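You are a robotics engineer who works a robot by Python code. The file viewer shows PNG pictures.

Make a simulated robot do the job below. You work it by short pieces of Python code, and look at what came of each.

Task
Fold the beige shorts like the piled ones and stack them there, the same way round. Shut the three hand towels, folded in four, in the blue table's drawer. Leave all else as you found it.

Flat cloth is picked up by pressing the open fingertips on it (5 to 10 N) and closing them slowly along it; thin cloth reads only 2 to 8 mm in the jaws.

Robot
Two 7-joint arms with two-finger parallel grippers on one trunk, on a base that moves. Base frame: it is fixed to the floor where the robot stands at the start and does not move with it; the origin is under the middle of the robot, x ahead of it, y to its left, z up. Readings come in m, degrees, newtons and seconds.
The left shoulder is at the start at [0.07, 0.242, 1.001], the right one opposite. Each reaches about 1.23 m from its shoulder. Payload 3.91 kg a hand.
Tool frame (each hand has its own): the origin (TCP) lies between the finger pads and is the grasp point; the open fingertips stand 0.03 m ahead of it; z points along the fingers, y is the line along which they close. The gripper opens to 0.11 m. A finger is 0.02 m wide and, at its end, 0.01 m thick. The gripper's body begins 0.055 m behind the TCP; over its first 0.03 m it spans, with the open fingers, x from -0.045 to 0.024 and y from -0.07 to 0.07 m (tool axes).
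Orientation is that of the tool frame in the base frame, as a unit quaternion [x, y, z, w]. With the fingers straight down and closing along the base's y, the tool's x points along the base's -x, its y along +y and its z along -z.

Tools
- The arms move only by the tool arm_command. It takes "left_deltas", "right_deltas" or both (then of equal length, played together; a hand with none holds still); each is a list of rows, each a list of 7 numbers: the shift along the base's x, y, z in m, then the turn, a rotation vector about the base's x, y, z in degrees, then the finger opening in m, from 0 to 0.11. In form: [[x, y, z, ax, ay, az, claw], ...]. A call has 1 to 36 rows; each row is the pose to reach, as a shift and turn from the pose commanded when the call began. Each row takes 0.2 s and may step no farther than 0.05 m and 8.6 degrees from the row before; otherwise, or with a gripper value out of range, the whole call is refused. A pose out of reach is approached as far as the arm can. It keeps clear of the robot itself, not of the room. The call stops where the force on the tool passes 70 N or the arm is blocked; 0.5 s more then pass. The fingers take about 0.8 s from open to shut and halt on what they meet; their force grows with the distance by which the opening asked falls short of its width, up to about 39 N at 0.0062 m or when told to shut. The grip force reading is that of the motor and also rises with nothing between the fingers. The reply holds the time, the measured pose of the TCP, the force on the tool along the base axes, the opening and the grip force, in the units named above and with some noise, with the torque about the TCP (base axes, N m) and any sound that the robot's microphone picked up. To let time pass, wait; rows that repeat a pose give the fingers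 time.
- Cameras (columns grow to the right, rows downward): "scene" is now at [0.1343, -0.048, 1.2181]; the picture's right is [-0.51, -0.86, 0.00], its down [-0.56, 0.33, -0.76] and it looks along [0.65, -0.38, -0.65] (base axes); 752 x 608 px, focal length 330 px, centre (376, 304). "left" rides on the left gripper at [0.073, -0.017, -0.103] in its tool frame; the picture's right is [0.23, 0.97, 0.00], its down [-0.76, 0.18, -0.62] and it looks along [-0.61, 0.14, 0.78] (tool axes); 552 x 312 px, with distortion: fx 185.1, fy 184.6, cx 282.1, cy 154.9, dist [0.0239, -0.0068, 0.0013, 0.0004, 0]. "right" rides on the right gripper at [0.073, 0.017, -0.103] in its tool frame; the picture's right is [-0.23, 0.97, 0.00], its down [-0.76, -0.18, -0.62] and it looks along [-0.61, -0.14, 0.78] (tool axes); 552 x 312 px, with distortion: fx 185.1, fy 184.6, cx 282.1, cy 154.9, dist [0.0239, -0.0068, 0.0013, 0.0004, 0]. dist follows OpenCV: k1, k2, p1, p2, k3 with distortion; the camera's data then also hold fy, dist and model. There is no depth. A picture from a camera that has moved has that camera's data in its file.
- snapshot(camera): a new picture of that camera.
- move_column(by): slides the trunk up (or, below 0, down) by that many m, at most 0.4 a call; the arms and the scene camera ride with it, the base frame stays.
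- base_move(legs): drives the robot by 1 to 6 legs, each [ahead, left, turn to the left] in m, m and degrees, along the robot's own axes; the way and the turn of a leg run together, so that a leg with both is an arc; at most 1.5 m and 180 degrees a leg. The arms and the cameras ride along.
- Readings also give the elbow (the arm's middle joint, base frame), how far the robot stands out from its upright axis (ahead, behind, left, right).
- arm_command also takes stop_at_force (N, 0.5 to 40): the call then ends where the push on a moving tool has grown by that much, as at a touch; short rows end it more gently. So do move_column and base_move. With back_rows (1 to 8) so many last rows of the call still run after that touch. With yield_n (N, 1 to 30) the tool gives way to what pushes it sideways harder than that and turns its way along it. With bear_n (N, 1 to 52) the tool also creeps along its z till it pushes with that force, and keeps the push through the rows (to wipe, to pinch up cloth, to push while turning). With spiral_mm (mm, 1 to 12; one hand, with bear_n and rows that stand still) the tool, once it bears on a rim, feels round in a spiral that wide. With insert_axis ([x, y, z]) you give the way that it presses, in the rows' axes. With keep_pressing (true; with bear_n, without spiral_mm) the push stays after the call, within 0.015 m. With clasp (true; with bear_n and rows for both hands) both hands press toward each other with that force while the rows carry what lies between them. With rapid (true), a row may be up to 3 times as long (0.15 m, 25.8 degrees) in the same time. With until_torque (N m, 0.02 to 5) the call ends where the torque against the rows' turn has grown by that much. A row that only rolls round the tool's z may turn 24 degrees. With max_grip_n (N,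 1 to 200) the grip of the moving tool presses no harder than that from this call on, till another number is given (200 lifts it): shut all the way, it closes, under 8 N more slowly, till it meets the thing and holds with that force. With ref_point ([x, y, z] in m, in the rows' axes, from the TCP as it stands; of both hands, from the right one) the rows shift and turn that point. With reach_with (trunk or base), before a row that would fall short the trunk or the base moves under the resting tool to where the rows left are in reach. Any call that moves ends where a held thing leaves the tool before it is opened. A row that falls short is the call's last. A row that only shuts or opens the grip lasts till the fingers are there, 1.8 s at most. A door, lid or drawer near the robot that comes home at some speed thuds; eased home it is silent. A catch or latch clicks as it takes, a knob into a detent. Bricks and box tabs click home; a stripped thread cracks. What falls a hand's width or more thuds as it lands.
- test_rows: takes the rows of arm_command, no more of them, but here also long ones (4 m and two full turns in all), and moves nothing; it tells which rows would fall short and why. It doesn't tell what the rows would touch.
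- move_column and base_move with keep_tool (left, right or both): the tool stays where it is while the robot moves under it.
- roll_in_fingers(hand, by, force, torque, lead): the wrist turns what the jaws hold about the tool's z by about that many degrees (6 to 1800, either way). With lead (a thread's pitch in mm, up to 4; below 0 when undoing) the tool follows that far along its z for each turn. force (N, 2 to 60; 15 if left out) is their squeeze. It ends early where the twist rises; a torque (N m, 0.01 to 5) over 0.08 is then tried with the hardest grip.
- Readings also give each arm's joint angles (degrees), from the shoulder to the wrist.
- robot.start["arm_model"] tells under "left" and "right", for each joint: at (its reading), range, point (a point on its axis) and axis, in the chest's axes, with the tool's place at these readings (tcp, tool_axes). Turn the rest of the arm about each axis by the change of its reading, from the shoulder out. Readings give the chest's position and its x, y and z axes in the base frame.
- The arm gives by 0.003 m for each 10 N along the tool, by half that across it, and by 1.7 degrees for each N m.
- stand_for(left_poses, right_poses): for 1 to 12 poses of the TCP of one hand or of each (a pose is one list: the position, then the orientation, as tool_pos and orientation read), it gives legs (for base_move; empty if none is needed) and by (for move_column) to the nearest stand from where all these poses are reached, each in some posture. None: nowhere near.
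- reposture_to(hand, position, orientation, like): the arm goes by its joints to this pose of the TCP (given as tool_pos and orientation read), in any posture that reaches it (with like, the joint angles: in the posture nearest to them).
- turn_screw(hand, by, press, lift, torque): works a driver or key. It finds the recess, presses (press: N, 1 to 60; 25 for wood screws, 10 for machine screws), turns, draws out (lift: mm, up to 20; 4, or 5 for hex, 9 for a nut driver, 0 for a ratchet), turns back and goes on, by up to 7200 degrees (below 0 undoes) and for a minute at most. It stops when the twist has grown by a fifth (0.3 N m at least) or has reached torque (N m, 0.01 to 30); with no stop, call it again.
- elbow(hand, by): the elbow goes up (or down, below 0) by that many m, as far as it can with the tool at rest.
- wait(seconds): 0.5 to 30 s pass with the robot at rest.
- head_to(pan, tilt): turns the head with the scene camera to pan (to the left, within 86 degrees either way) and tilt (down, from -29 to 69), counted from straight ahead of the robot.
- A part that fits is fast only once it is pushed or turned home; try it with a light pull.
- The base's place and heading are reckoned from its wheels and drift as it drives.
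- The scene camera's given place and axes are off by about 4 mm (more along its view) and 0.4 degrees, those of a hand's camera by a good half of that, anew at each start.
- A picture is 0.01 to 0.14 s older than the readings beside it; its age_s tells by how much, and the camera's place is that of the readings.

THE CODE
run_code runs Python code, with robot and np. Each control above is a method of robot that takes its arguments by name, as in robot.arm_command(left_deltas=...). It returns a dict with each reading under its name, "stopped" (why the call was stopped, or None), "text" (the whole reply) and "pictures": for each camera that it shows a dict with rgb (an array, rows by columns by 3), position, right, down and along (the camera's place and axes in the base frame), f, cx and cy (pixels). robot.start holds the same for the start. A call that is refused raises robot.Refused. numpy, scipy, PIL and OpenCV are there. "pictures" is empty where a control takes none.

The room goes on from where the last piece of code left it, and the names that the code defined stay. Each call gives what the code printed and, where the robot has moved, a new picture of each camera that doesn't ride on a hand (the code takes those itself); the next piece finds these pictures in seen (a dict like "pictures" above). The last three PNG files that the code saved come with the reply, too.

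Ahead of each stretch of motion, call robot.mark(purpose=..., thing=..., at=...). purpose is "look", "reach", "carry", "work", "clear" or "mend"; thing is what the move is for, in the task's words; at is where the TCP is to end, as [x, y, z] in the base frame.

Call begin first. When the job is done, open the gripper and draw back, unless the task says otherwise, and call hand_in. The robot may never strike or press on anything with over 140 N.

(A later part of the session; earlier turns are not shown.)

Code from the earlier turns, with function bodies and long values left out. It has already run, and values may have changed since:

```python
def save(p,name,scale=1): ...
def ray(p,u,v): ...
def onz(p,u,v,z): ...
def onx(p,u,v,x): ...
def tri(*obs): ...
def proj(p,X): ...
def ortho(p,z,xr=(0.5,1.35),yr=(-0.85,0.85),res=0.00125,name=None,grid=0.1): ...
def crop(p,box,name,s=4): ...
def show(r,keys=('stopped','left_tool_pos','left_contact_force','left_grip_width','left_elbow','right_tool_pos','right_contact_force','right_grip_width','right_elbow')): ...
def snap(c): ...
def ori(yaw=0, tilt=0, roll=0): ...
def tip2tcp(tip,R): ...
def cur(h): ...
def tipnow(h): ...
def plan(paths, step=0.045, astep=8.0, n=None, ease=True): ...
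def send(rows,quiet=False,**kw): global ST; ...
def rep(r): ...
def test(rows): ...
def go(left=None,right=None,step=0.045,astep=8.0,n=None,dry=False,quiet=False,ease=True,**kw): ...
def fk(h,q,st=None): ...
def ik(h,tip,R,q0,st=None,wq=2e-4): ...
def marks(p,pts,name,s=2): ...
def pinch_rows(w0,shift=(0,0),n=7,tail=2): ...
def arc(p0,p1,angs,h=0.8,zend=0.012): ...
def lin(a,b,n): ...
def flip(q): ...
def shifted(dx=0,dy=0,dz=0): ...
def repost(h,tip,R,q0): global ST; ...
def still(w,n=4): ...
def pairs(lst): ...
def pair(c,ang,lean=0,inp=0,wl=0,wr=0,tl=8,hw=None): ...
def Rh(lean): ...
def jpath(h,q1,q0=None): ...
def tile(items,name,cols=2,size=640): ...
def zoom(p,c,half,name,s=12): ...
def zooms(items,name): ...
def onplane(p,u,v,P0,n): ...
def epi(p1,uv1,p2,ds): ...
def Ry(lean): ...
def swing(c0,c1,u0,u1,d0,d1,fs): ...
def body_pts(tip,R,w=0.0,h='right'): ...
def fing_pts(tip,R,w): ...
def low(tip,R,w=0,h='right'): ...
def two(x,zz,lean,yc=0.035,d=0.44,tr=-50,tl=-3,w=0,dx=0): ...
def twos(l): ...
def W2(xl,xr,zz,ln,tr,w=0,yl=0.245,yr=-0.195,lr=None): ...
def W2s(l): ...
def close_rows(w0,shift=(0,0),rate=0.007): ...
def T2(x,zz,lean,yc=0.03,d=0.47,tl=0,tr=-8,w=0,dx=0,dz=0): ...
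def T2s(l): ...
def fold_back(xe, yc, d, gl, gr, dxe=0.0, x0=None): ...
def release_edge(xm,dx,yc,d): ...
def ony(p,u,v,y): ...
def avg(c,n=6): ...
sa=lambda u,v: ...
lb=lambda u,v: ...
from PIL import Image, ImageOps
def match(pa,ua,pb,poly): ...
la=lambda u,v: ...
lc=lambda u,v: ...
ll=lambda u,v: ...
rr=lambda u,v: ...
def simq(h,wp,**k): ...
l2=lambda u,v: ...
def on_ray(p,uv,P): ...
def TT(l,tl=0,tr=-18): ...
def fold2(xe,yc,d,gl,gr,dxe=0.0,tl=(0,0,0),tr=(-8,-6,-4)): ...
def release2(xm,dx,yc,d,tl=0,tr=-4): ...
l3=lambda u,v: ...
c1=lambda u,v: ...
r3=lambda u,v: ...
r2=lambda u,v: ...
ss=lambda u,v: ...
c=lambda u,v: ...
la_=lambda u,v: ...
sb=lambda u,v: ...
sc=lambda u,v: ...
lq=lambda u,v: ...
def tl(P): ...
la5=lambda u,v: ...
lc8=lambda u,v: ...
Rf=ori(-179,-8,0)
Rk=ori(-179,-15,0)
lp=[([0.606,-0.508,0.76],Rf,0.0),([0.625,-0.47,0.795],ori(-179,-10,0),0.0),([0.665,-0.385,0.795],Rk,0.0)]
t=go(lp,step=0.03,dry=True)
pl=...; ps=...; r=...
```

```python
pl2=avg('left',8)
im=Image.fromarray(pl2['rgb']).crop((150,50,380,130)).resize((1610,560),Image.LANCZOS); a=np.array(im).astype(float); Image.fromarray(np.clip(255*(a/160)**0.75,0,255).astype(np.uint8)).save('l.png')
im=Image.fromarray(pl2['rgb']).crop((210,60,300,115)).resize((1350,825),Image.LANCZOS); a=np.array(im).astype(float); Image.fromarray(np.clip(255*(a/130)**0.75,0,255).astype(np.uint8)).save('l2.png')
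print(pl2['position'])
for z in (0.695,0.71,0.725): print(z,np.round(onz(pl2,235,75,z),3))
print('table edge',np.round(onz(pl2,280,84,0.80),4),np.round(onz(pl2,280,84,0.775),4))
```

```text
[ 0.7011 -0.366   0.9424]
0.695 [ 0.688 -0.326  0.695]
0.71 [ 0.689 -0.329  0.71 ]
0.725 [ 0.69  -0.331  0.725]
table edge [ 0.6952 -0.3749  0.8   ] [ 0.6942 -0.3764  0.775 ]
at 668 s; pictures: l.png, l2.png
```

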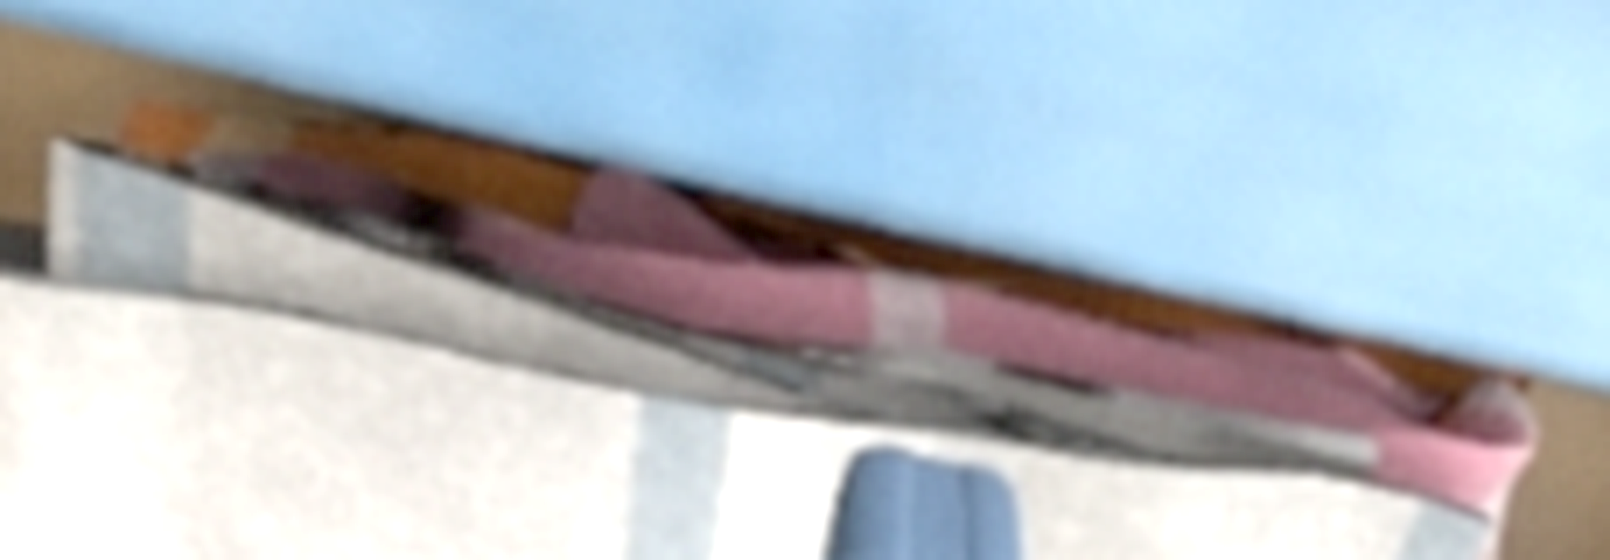

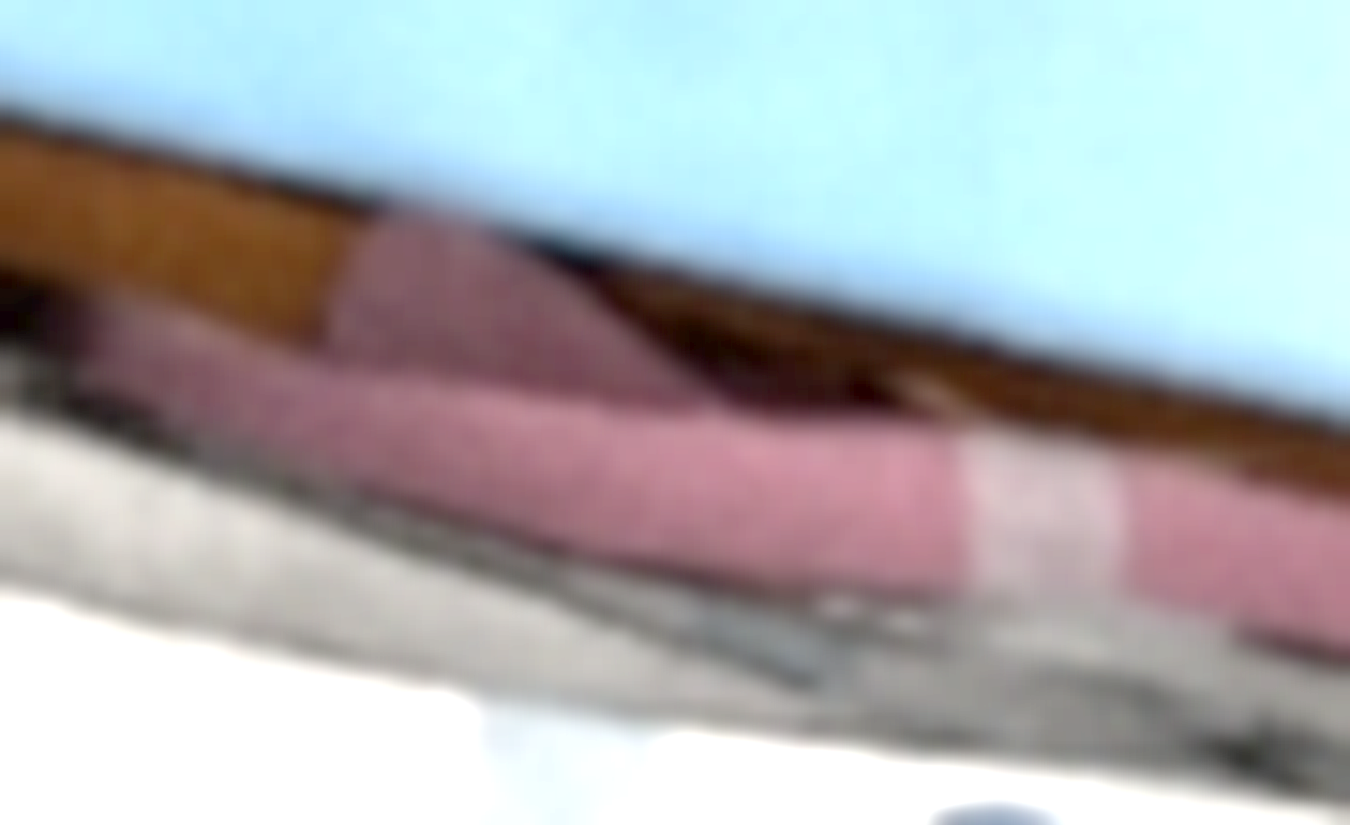

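```python
Rs_=ori(-179,-5,0)
lp=[([0.622,-0.405,0.765],Rs_,0.0),([0.615,-0.405,0.728],Rs_,0.0)]
t=go(lp+[([0.615,-0.405,0.708],Rs_,0.0),([0.53,-0.405,0.708],Rs_,0.0)],step=0.03,dry=True); print(t['text'][:200])
if 'every row' in t['text']:
    robot.mark(purpose='mend',thing='hand towels',at=[0.615,-0.405,0.712])
    r=go(lp,step=0.025)
    r=go([([0.615,-0.405,0.703],Rs_,0.0)],step=0.006,stop_at_force=3.0)
    pl=avg('left',3); save(pl,'l.png',2)
```

```text
7 rows
TEST every row is in reach
every row is in reach
t669.3 stop=None
  l tip [0.6157, -0.4054, 0.7285] F [0.9, 1.2, 2.3] w 0.0000 g 28 el [0.784, 0.039, 1.08]
  r tip [0.9506, -0.3604, 1.0593] F [-0.2, 0.3, 0.7] w 0.0389 g 0 el [0.638, -0.796, 1.356]
   ["left joints allow a turn about the tool's z of: [120.0, -270.0]"]
t670.5 stop=stopped in row 3 (left hand): the force on the tool changed by as much as was asked; the commanded pose now lies on the row's line, as far along as the tool got
  l tip [0.6157, -0.4055, 0.7226] F [0.6, 1.8, 4.8] w 0.0000 g 28 el [0.783, 0.039, 1.077]
  r tip [0.9506, -0.3606, 1.059] F [-0.3, 0.3, 0.6] w 0.0389 g 0 el [0.638, -0.796, 1.356]
   ["left joints allow a turn about the tool's z of: [120.0, -270.0]", "stopped in row 3 (left hand): the force on the tool changed by as much as was asked; the commanded pose now lies on the row's line, as far along as the tool got"]
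at 671 s; pictures: scene, l.png
```

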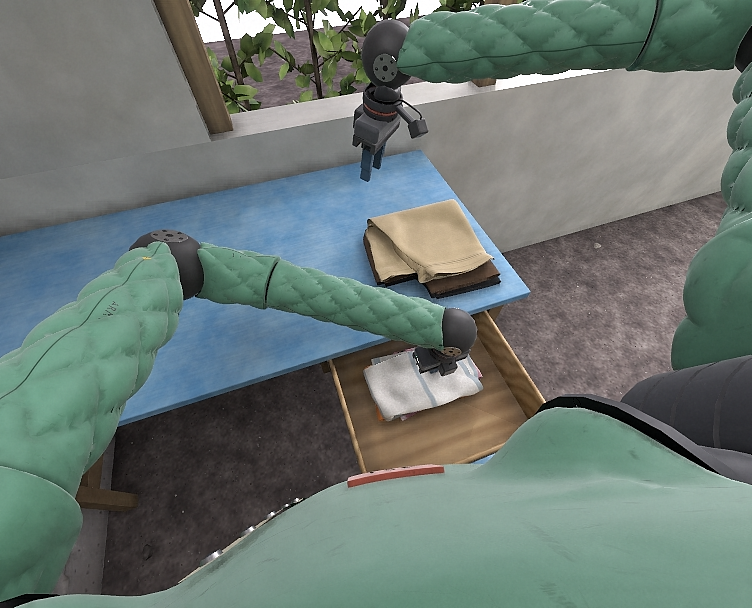

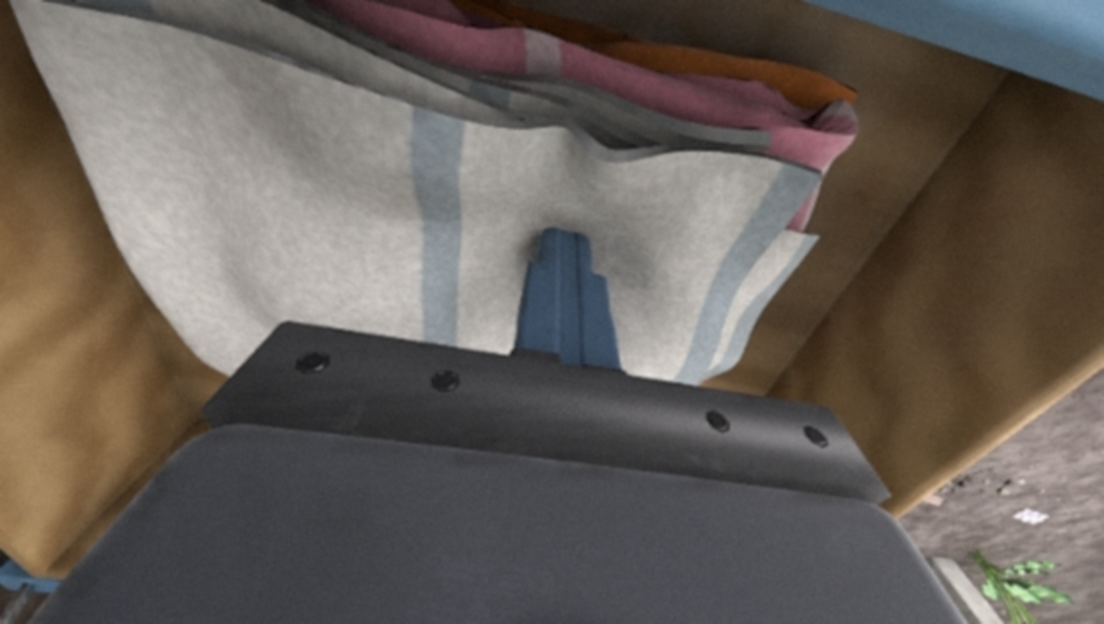

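```python
robot.mark(purpose='mend',thing='hand towels',at=[0.53,-0.405,0.724])
r=go([([0.532,-0.403,0.7235],Rs_,0.0)],step=0.012)
ps=avg('scene',2); crop(ps,(320,290,560,490),'s.png',5); pl=avg('left',3); save(pl,'l.png',2)
```

```text
t672.4 stop=None
  l tip [0.532, -0.4032, 0.724] F [2.6, 1.1, 4.0] w 0.0000 g 28 el [0.768, 0.012, 1.052]
  r tip [0.9505, -0.3606, 1.0593] F [-0.2, 0.3, 0.6] w 0.0389 g 0 el [0.638, -0.796, 1.356]
   ["left joints allow a turn about the tool's z of: [130.0, -290.0]"]
at 672 s; pictures: scene, s.png, l.png
```

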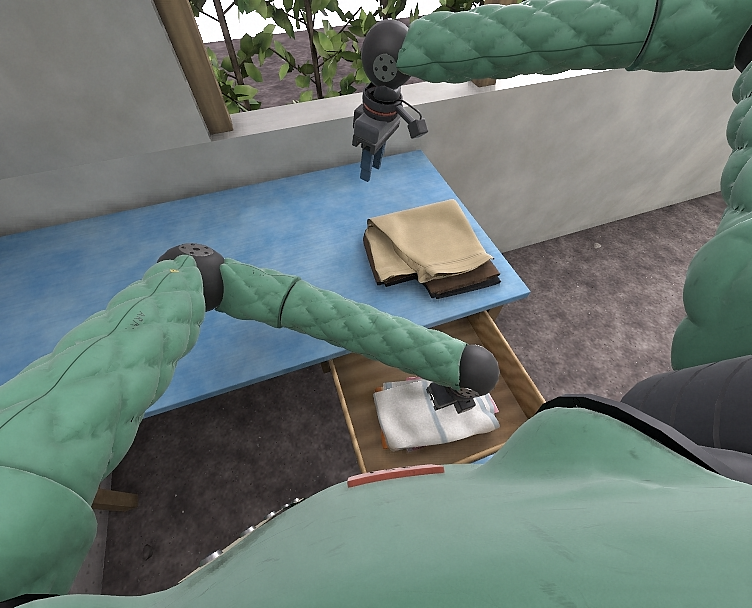

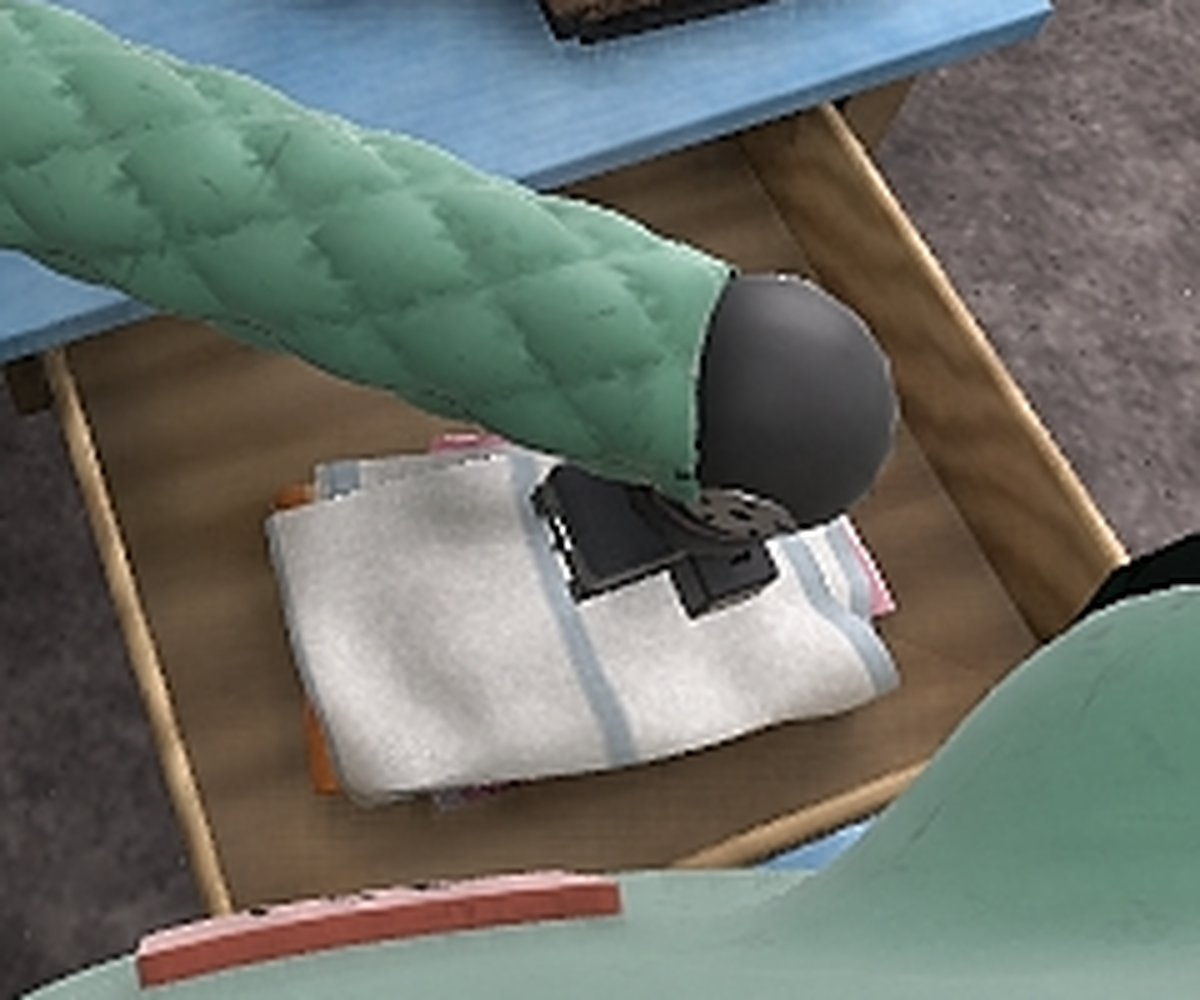

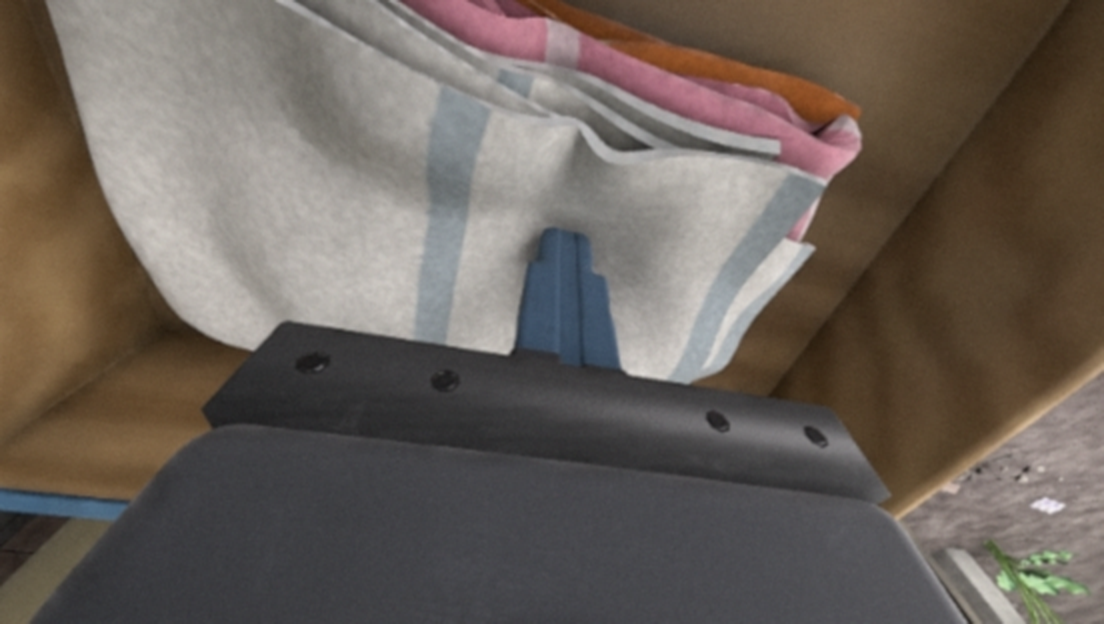

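```python
Rb=ori(-179,6,0)
lp=[([0.533,-0.403,0.785],Rs_,0.0),([0.60,-0.40,0.795],ori(-179,2,0),0.0),([0.643,-0.395,0.735],Rb,0.0)]
B=body_pts(np.array(lp[-1][0]),Rb,0,'left'); print(B[B[:,2]<0.85].round(3))
t=go(lp,step=0.03,dry=True); print(t['text'][:200])
if 'every row' in t['text']:
    robot.mark(purpose='mend',thing='hand towels',at=[0.643,-0.395,0.735])
    r=go(lp,step=0.03)
    ps=avg('scene',3); crop(ps,(340,340,540,480),'s.png',6); pl=avg('left',8); save(pl,'l.png',2)
    im=Image.fromarray(pl['rgb']).crop((120,60,400,190)).resize((1680,780),Image.LANCZOS); a=np.array(im).astype(float); Image.fromarray(np.clip(255*(a/170)**0.75,0,255).astype(np.uint8)).save('l2.png')
```

```text
[[ 0.625 -0.325  0.822]
 [ 0.627 -0.465  0.822]
 [ 0.675 -0.324  0.817]
 [ 0.677 -0.464  0.817]
 [ 0.607 -0.376  0.824]
 [ 0.607 -0.416  0.824]
 [ 0.746 -0.358  0.85 ]
 [ 0.747 -0.394  0.85 ]]
7 rows
TEST every row is in reach
every row is in reach
t675.0 stop=None
  l tip [0.6428, -0.3934, 0.7325] F [-0.2, -0.2, -0.6] w 0.0000 g 28 el [0.781, 0.084, 1.067]
  r tip [0.9505, -0.3605, 1.0592] F [-0.6, 0.3, 0.3] w 0.0389 g 0 el [0.637, -0.796, 1.356]
   ["left joints allow a turn about the tool's z of: [100.0, -270.0]"]
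at 675 s; pictures: scene, s.png, l.png, l2.png
```

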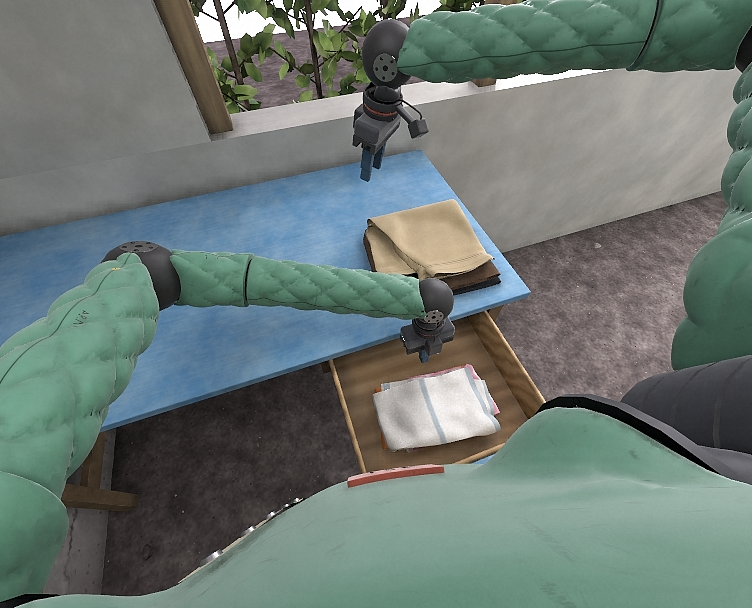

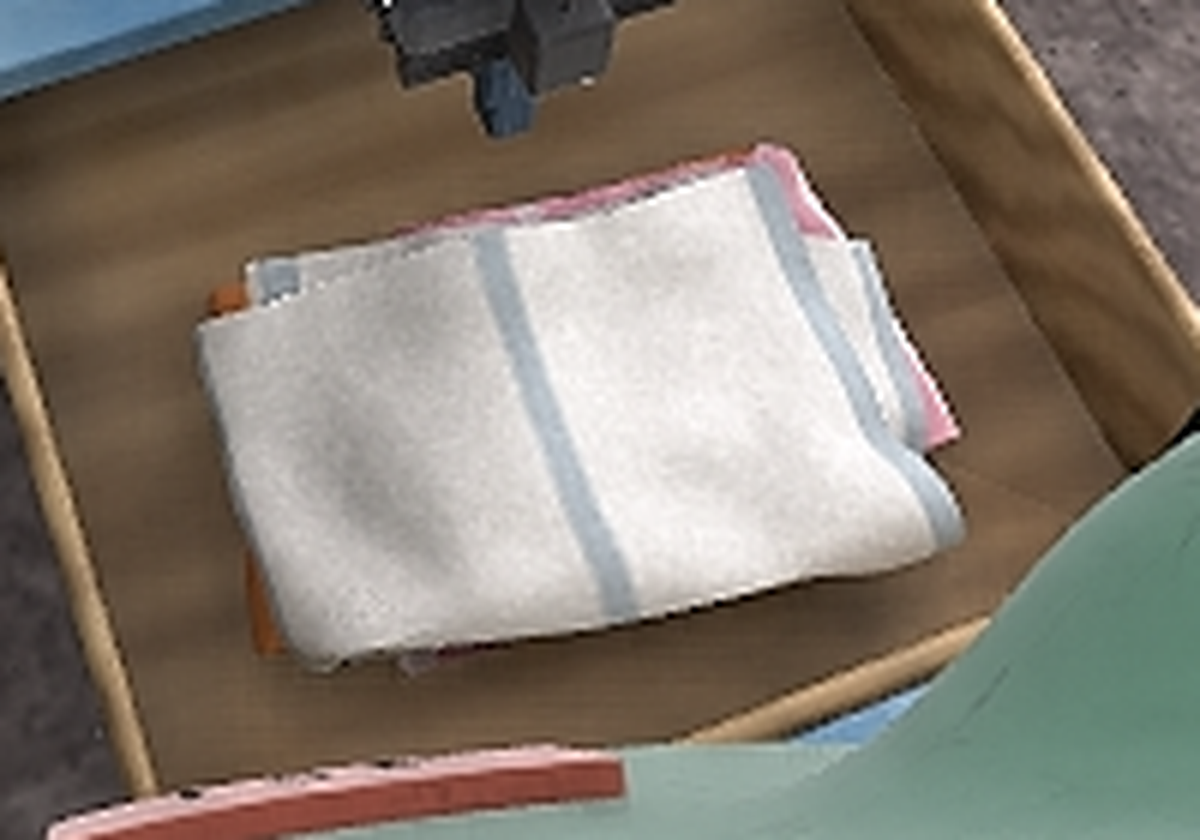

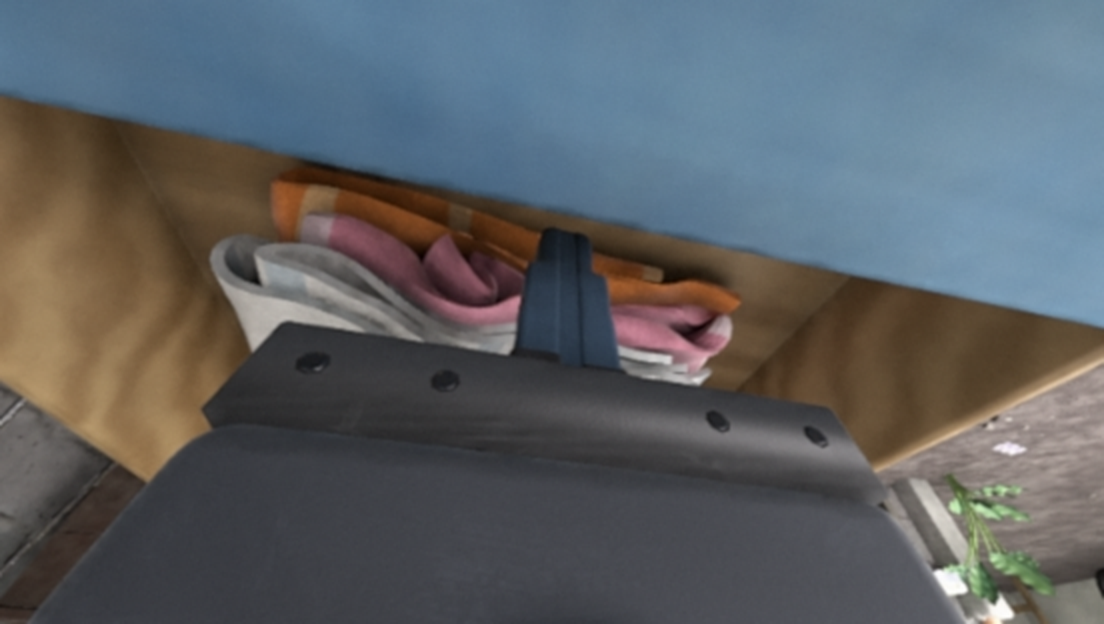

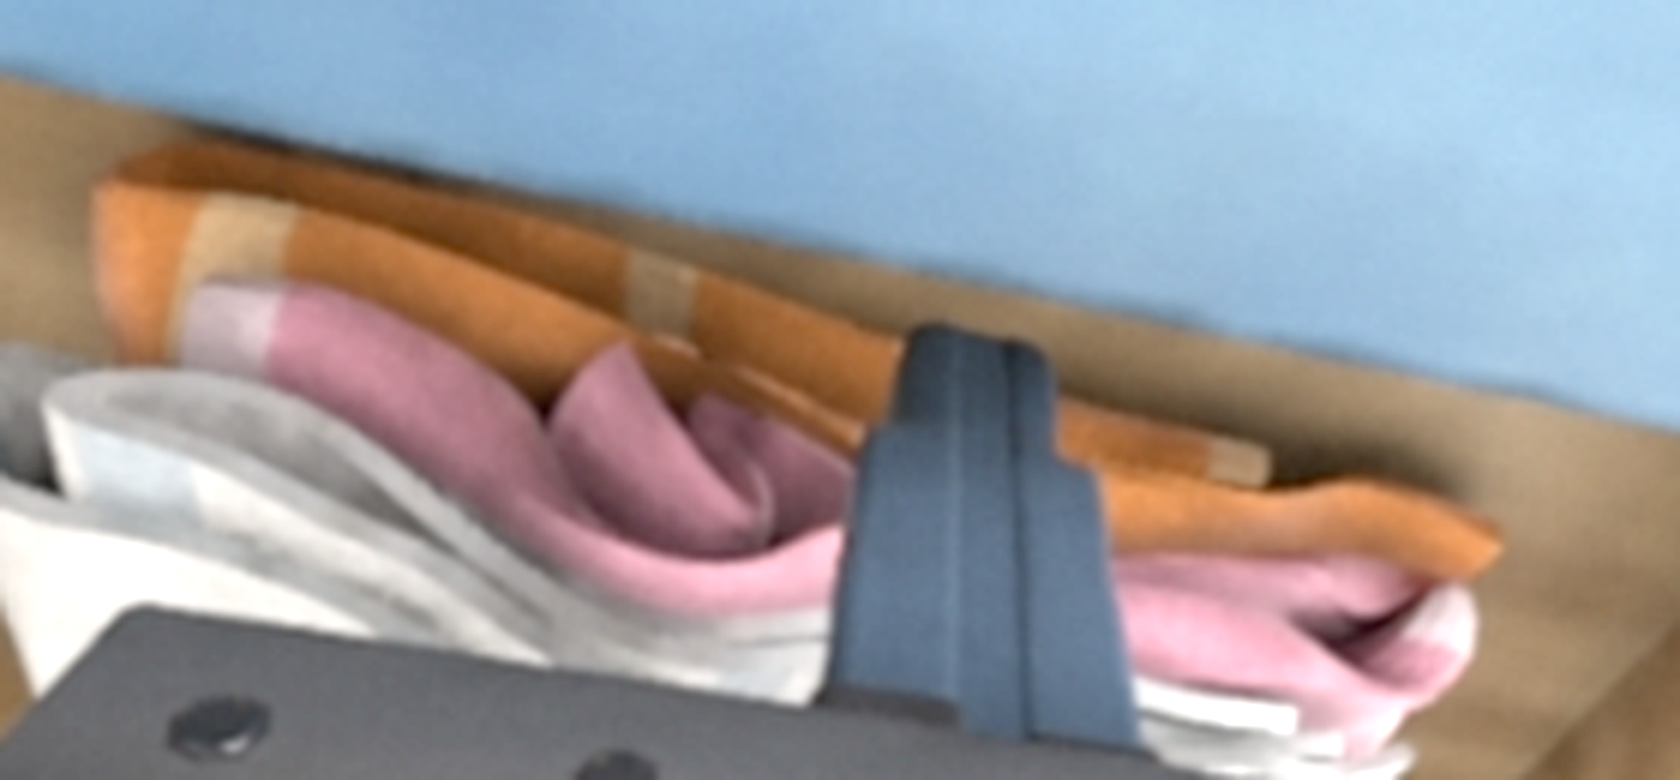

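```python
plA=pl; psA=ps
def L(u,v): return (120+u/6,60+v/6)
def S(u,v): return (340+u/6,340+v/6)
print('cam',pl['position'])
for nm,uv,zs in [('apex',(628,343),(0.70,0.71,0.72)),('upper kink',(768,520),(0.725,0.735)),('lower kink',(700,400),(0.70,0.71)),('or bottom end',(1272,465),(0.68,0.687)),('or top end',(1500,545),(0.69,0.70)),('or top edge',(640,340),(0.695,0.70)),('pink top left',(200,290),(0.705,0.715))]:
    print(nm,[np.round(onz(pl,*L(*uv),z),3).tolist() for z in zs])
print('white inner crease',tri((ps,*S(250,262)),(pl,*L(45,400))))
print('pink stripe far',match(ps,S(515,211),pl,[L(700,600),L(850,560)]))
print('pink edge',match(ps,S(430,224),pl,[L(500,450),L(570,545),L(660,600),L(780,590)]))
print('pink fold far',tri((ps,*S(765,145)),(pl,*L(1410,690))))
ortho(ps,0.74,(0.42,0.70),(-0.58,-0.18),0.0004,'o.png',0.02)
im=Image.fromarray(pl['rgb']).crop((195,100,270,170)).resize((1050,980),Image.LANCZOS); a=np.array(im).astype(float); Image.fromarray(np.clip(255*(a/150)**0.75,0,255).astype(np.uint8)).save('l2.png')
```

```text
cam [ 0.7301 -0.3742  0.8567]
apex [[0.615, -0.34, 0.7], [0.622, -0.342, 0.71], [0.63, -0.345, 0.72]]
upper kink [[0.605, -0.368, 0.725], [0.614, -0.369, 0.735]]
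lower kink [[0.606, -0.353, 0.7], [0.614, -0.354, 0.71]]
or bottom end [[0.604, -0.464, 0.68], [0.609, -0.461, 0.687]]
or top end [[0.603, -0.512, 0.69], [0.611, -0.504, 0.7]]
or top edge [[0.612, -0.341, 0.695], [0.616, -0.342, 0.7]]
pink top left [[0.612, -0.277, 0.705], [0.619, -0.283, 0.715]]
white inner crease (array([ 0.612 , -0.2741,  0.7365]), [0.0014, 0.0014])
pink stripe far (array([ 0.6015, -0.3823,  0.7289]), np.float64(0.0014), array([260. , 153.8]))
pink edge (array([ 0.603 , -0.3468,  0.7398]), np.float64(0.0001), array([221. , 154.5]))
pink fold far (array([ 0.5954, -0.4891,  0.7281]), [0.0028, 0.0028])
at 675 s; pictures: o.png, l2.png
```

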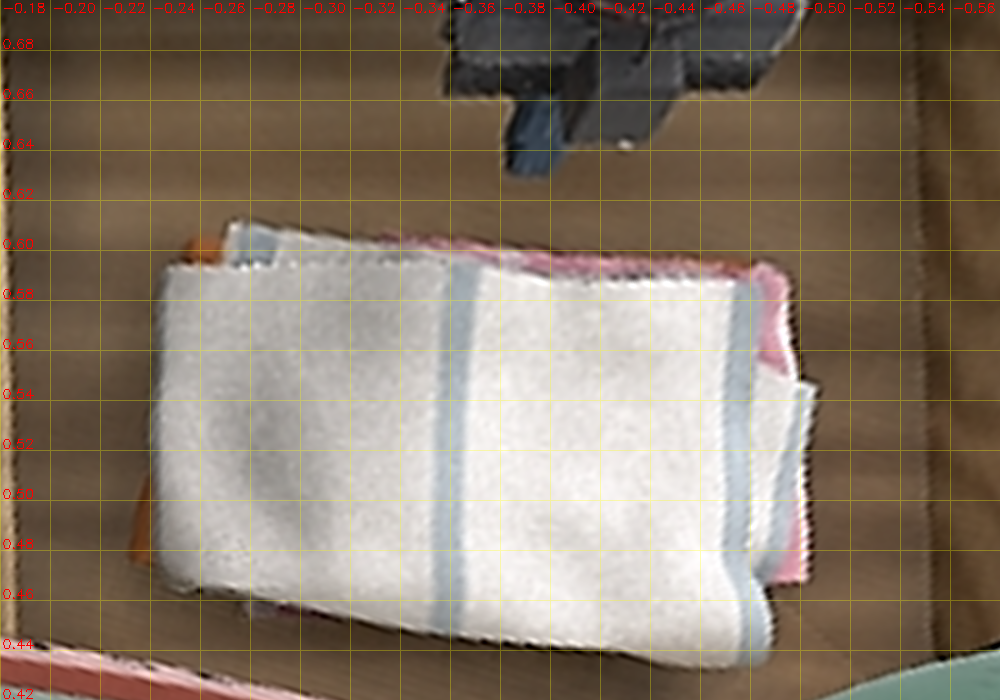

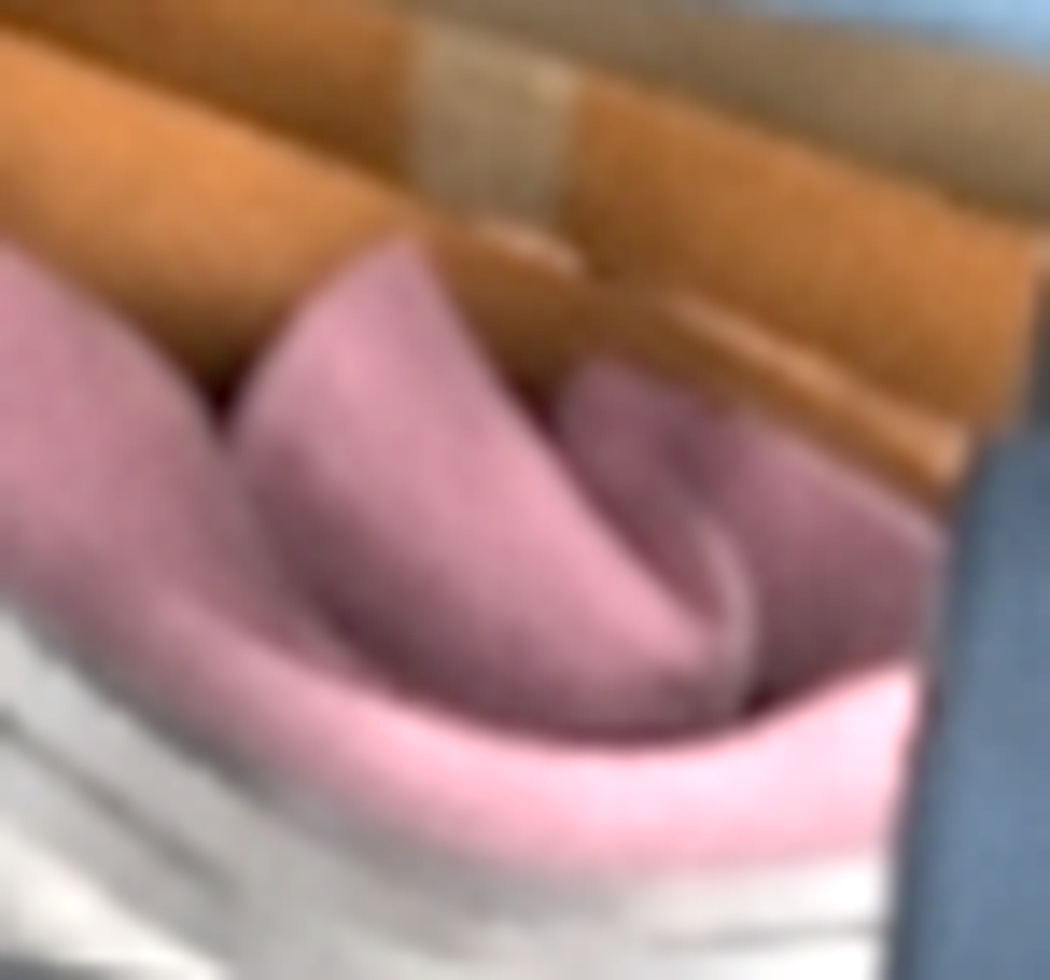

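```python
Rb=ori(-179,6,0)
robot.mark(purpose='mend',thing='hand towels',at=[0.619,-0.343,0.703])
r=go([([0.638,-0.36,0.742],Rb,0.025),([0.63,-0.343,0.738],Rb,0.036)],step=0.016)
pl=avg('left',8); 
im=Image.fromarray(pl['rgb']).crop((200,80,370,190)).resize((1530,990),Image.LANCZOS); a=np.array(im).astype(float); Image.fromarray(np.clip(255*(a/160)**0.75,0,255).astype(np.uint8)).save('l2.png')
print([ (z,proj(pl,onz(plA,*L(628,343),z)).round(1).tolist()) for z in (0.70,0.71,0.72)])
```

```text
t676.4 stop=None
  l tip [0.6301, -0.3434, 0.7383] F [0.0, -0.2, -0.4] w 0.0359 g 0 el [0.782, 0.129, 1.072]
  r tip [0.9505, -0.3607, 1.0592] F [-0.3, 0.5, 0.1] w 0.0389 g 0 el [0.637, -0.797, 1.356]
   ["left joints allow a turn about the tool's z of: [110.0, -270.0]"]
[(0.7, [276.4, 114.5]), (0.71, [279.9, 114.2]), (0.72, [283.9, 113.9])]
at 676 s; pictures: scene, l2.png
```

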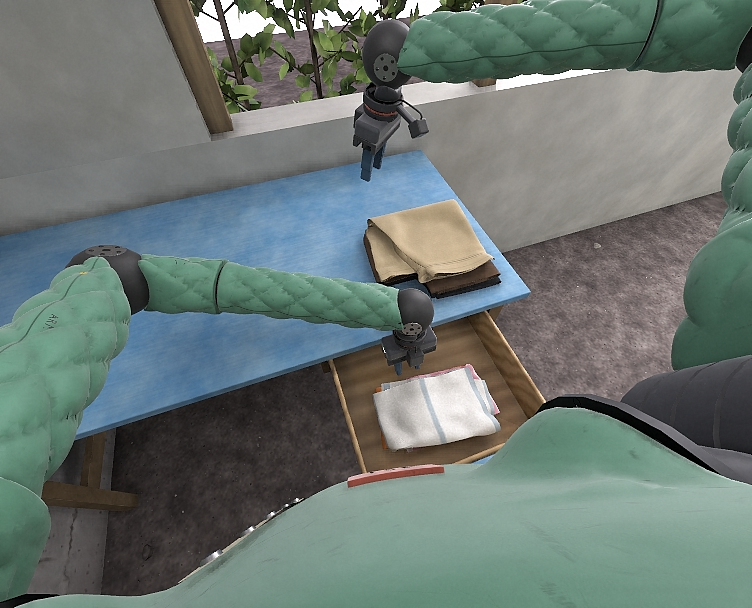

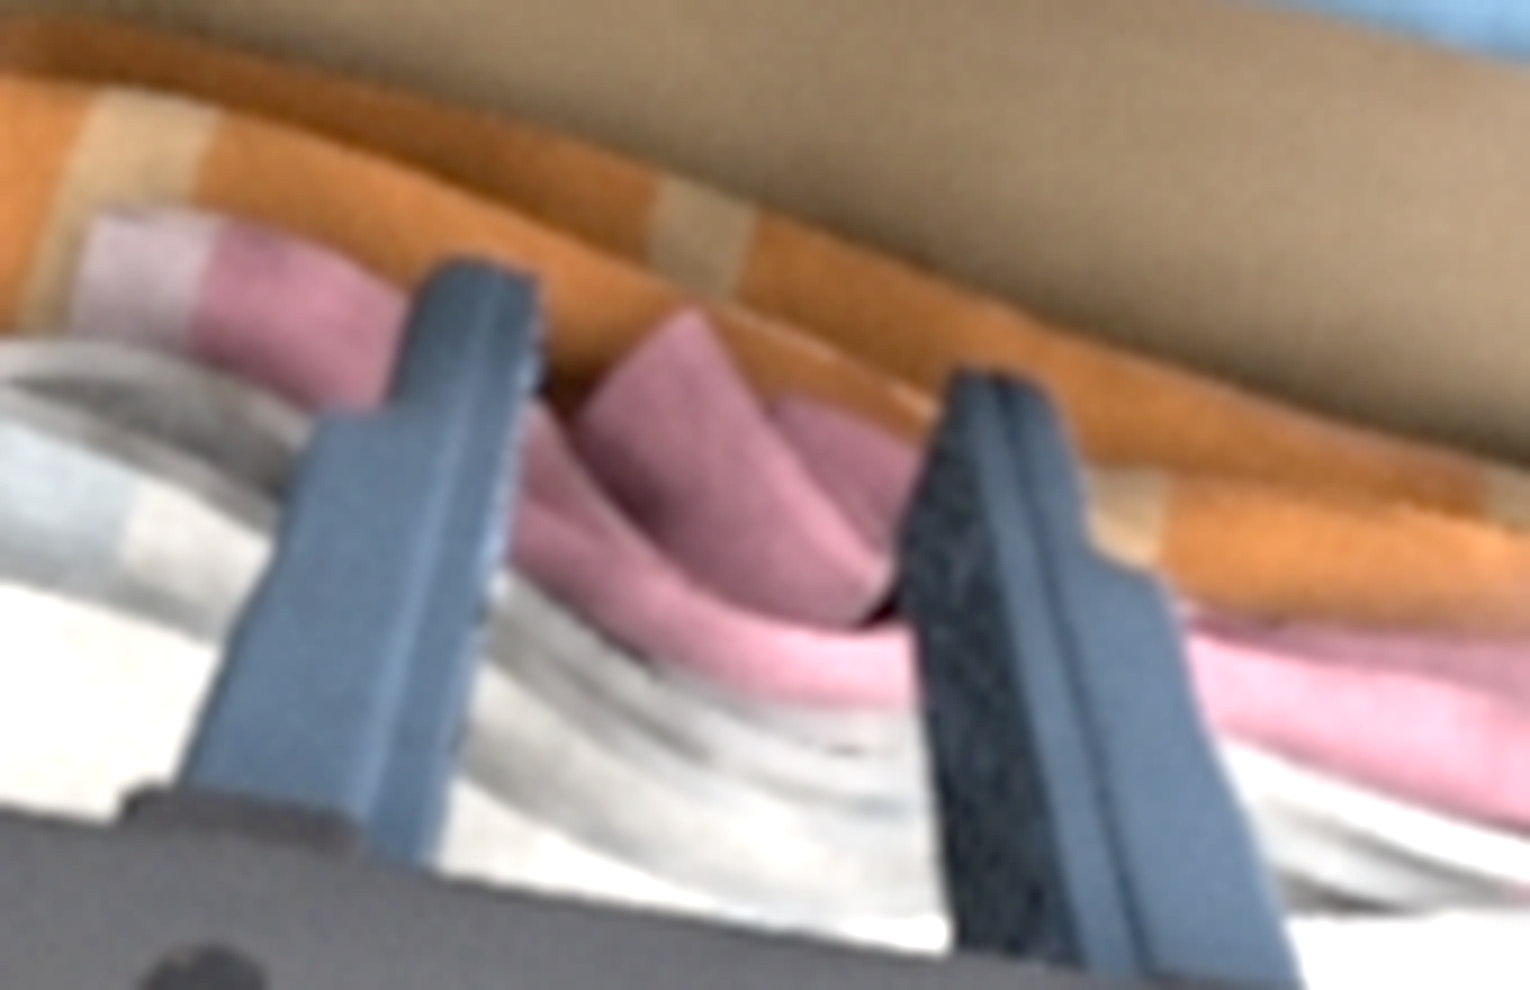

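```python
def M(u,v): return (200+u/9,80+v/9)
def A2(u,v): return (195+u/14,100+v/14)
print('apex',tri((plA,*A2(408,232)),(pl,*M(693,305))))
print('upper kink',tri((plA,*A2(752,650)),(pl,*M(890,575))))
print('lower kink',tri((plA,*A2(595,355)),(pl,*M(785,395))))
print('mouth',match(plA,A2(290,330),pl,[M(693,305),M(630,360),M(578,425)]),match(plA,A2(230,430),pl,[M(693,305),M(630,360),M(578,425),M(570,450)]))
print('or stripe bottom',tri((plA,*A2(575,70)),(pl,*M(757,208))))
print('or top stripe',tri((plA,*L(298,205)),(pl,*M(220,108))))
print('pink top end',tri((plA,*L(283,283)),(pl,*M(225,215))))
print('or top edge',match(plA,A2(690,305),pl,[M(700,295),M(840,365),M(930,410)]))
```

```text
apex (array([ 0.6176, -0.3404,  0.7029]), [0.0, 0.0])
upper kink (array([ 0.5982, -0.3688,  0.7179]), [0.0002, 0.0002])
lower kink (array([ 0.6079, -0.3536,  0.7006]), [0.0006, 0.0006])
mouth (array([ 0.6131, -0.3344,  0.7104]), np.float64(0.0001), array([269.6, 120.5])) (array([ 0.6044, -0.3306,  0.7119]), np.float64(0.0), array([264.1, 127.6]))
or stripe bottom (array([ 0.6182, -0.3472,  0.6789]), [0.0001, 0.0001])
or top stripe (array([ 0.6202, -0.2858,  0.6894]), [0.0002, 0.0002])
pink top end (array([ 0.6178, -0.2906,  0.7071]), [0.0001, 0.0001])
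or top edge (array([ 0.6061, -0.3588,  0.6888]), np.float64(0.0), array([291.3, 119.5]))
at 676 s; pictures: none, as the robot has not moved
```

```python
Rb=ori(-179,4,0)
robot.mark(purpose='mend',thing='hand towels',at=[0.613,-0.34,0.699])
r=go([([0.631,-0.340,0.703],Rb,0.026),([0.613,-0.340,0.699],Rb,0.026)],step=0.012,stop_at_force=4)
pl0=avg('left',4)
if not r['stopped']: r=send({'left':still(0,1)})
pl=avg('left',6)
for p,n in ((pl0,'l0.png'),(pl,'l2.png')):
    im=Image.fromarray(p['rgb']).crop((190,60,380,190)).resize((1330,910),Image.LANCZOS); a=np.array(im).astype(float); Image.fromarray(np.clip(255*(a/170)**0.75,0,255).astype(np.uint8)).save(n)
```

```text
t679.2 stop=None
  l tip [0.6132, -0.3403, 0.6998] F [0.4, 0.3, 0.4] w 0.0259 g 0 el [0.774, 0.123, 1.052]
  r tip [0.9506, -0.3606, 1.0591] F [-0.2, 0.3, 0.0] w 0.0389 g 0 el [0.637, -0.796, 1.355]
   ["left joints allow a turn about the tool's z of: [110.0, -280.0]"]
t680.4 stop=None
  l tip [0.6129, -0.3401, 0.6992] F [-0.2, 0.2, -0.3] w 0.0029 g 39 el [0.774, 0.123, 1.051]
  r tip [0.9505, -0.3606, 1.0592] F [-0.2, 0.3, 0.1] w 0.0389 g 0 el [0.637, -0.796, 1.355]
   ["left joints allow a turn about the tool's z of: [110.0, -280.0]"]
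at 680 s; pictures: scene, l0.png, l2.png
```

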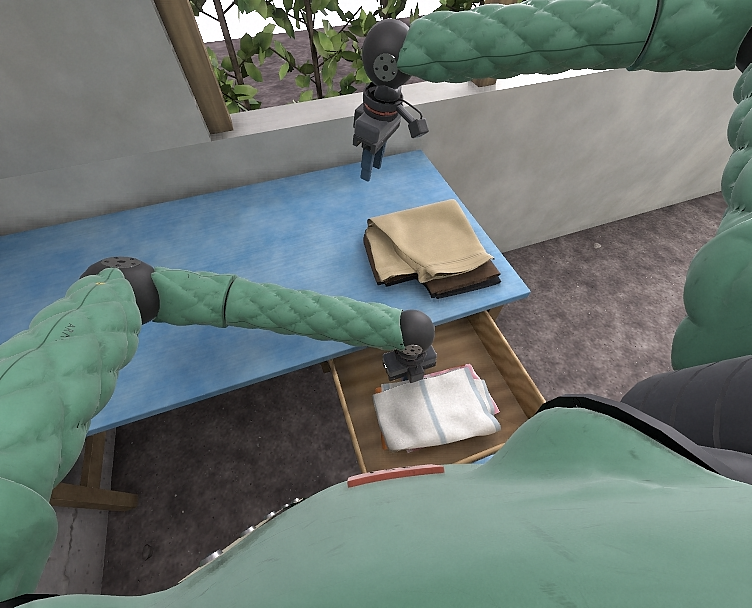

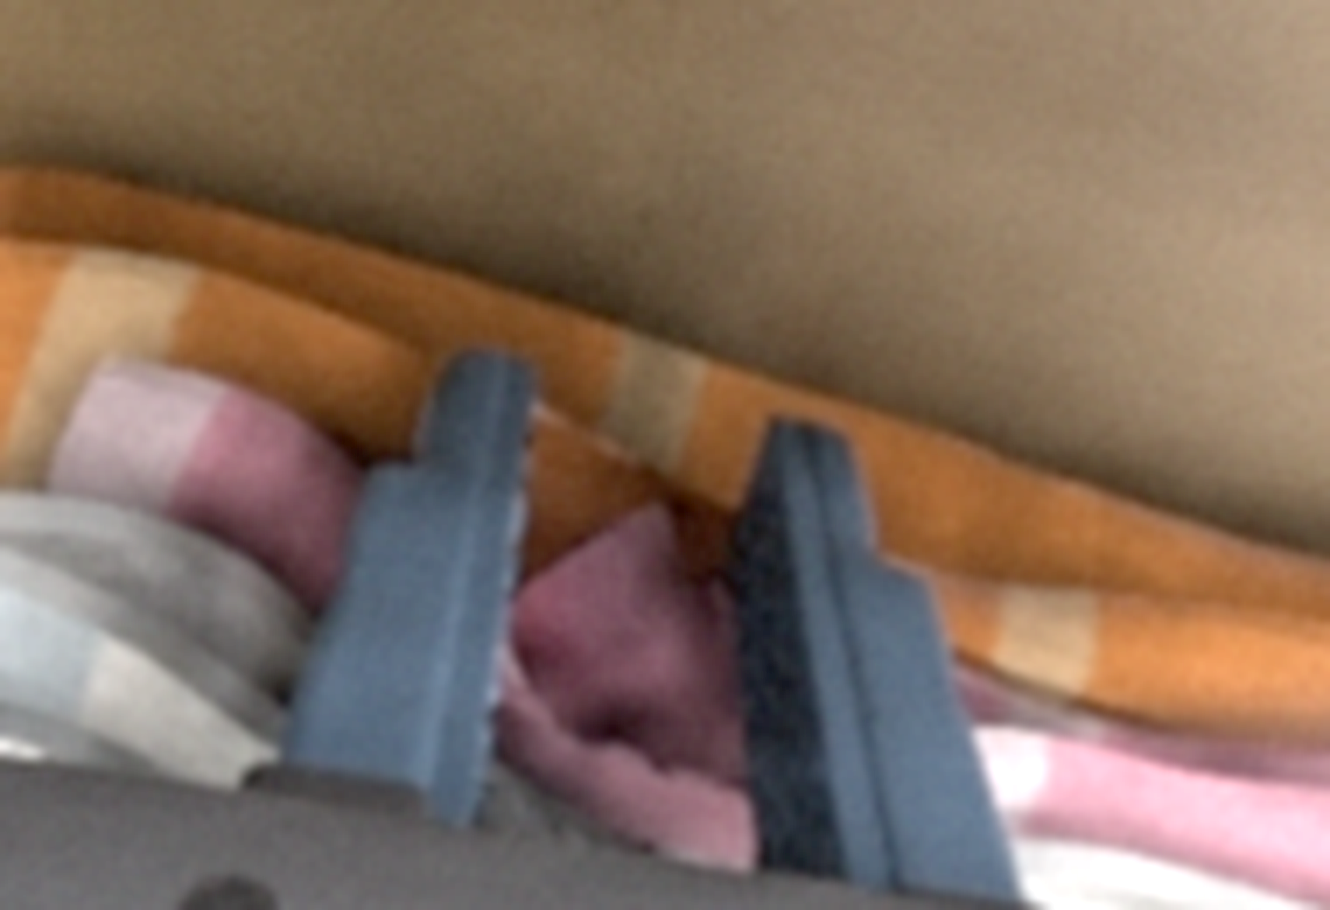

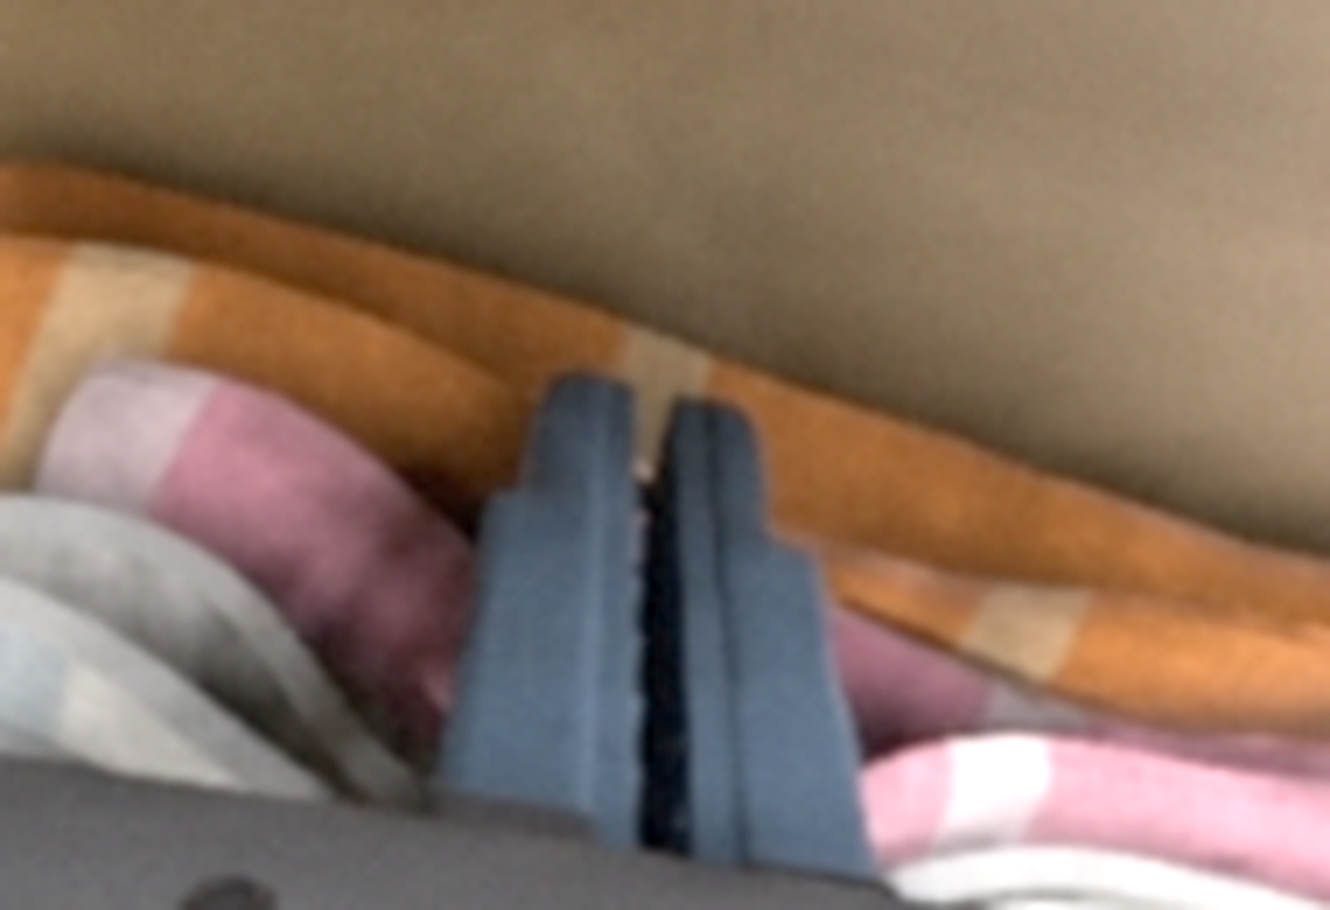

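```python
robot.mark(purpose='mend',thing='hand towels',at=[0.63,-0.285,0.703])
r=go([([0.624,-0.327,0.701],Rb,0.0),([0.630,-0.30,0.703],Rb,0.0)],step=0.007)
pl=avg('left',6); ps=avg('scene',3)
im=Image.fromarray(pl['rgb']).crop((190,60,470,220)).resize((1400,800),Image.LANCZOS); a=np.array(im).astype(float); Image.fromarray(np.clip(255*(a/170)**0.75,0,255).astype(np.uint8)).save('l2.png')
crop(ps,(340,340,540,480),'s.png',6)
```

```text
t682.3 stop=None
  l tip [0.6302, -0.3003, 0.703] F [-0.7, -0.5, -0.6] w 0.0029 g 39 el [0.776, 0.163, 1.064]
  r tip [0.9505, -0.3606, 1.0592] F [-0.2, 0.3, 0.0] w 0.0389 g 0 el [0.637, -0.797, 1.355]
   ["left joints allow a turn about the tool's z of: [110.0, -280.0]"]
at 682 s; pictures: scene, l2.png, s.png
```

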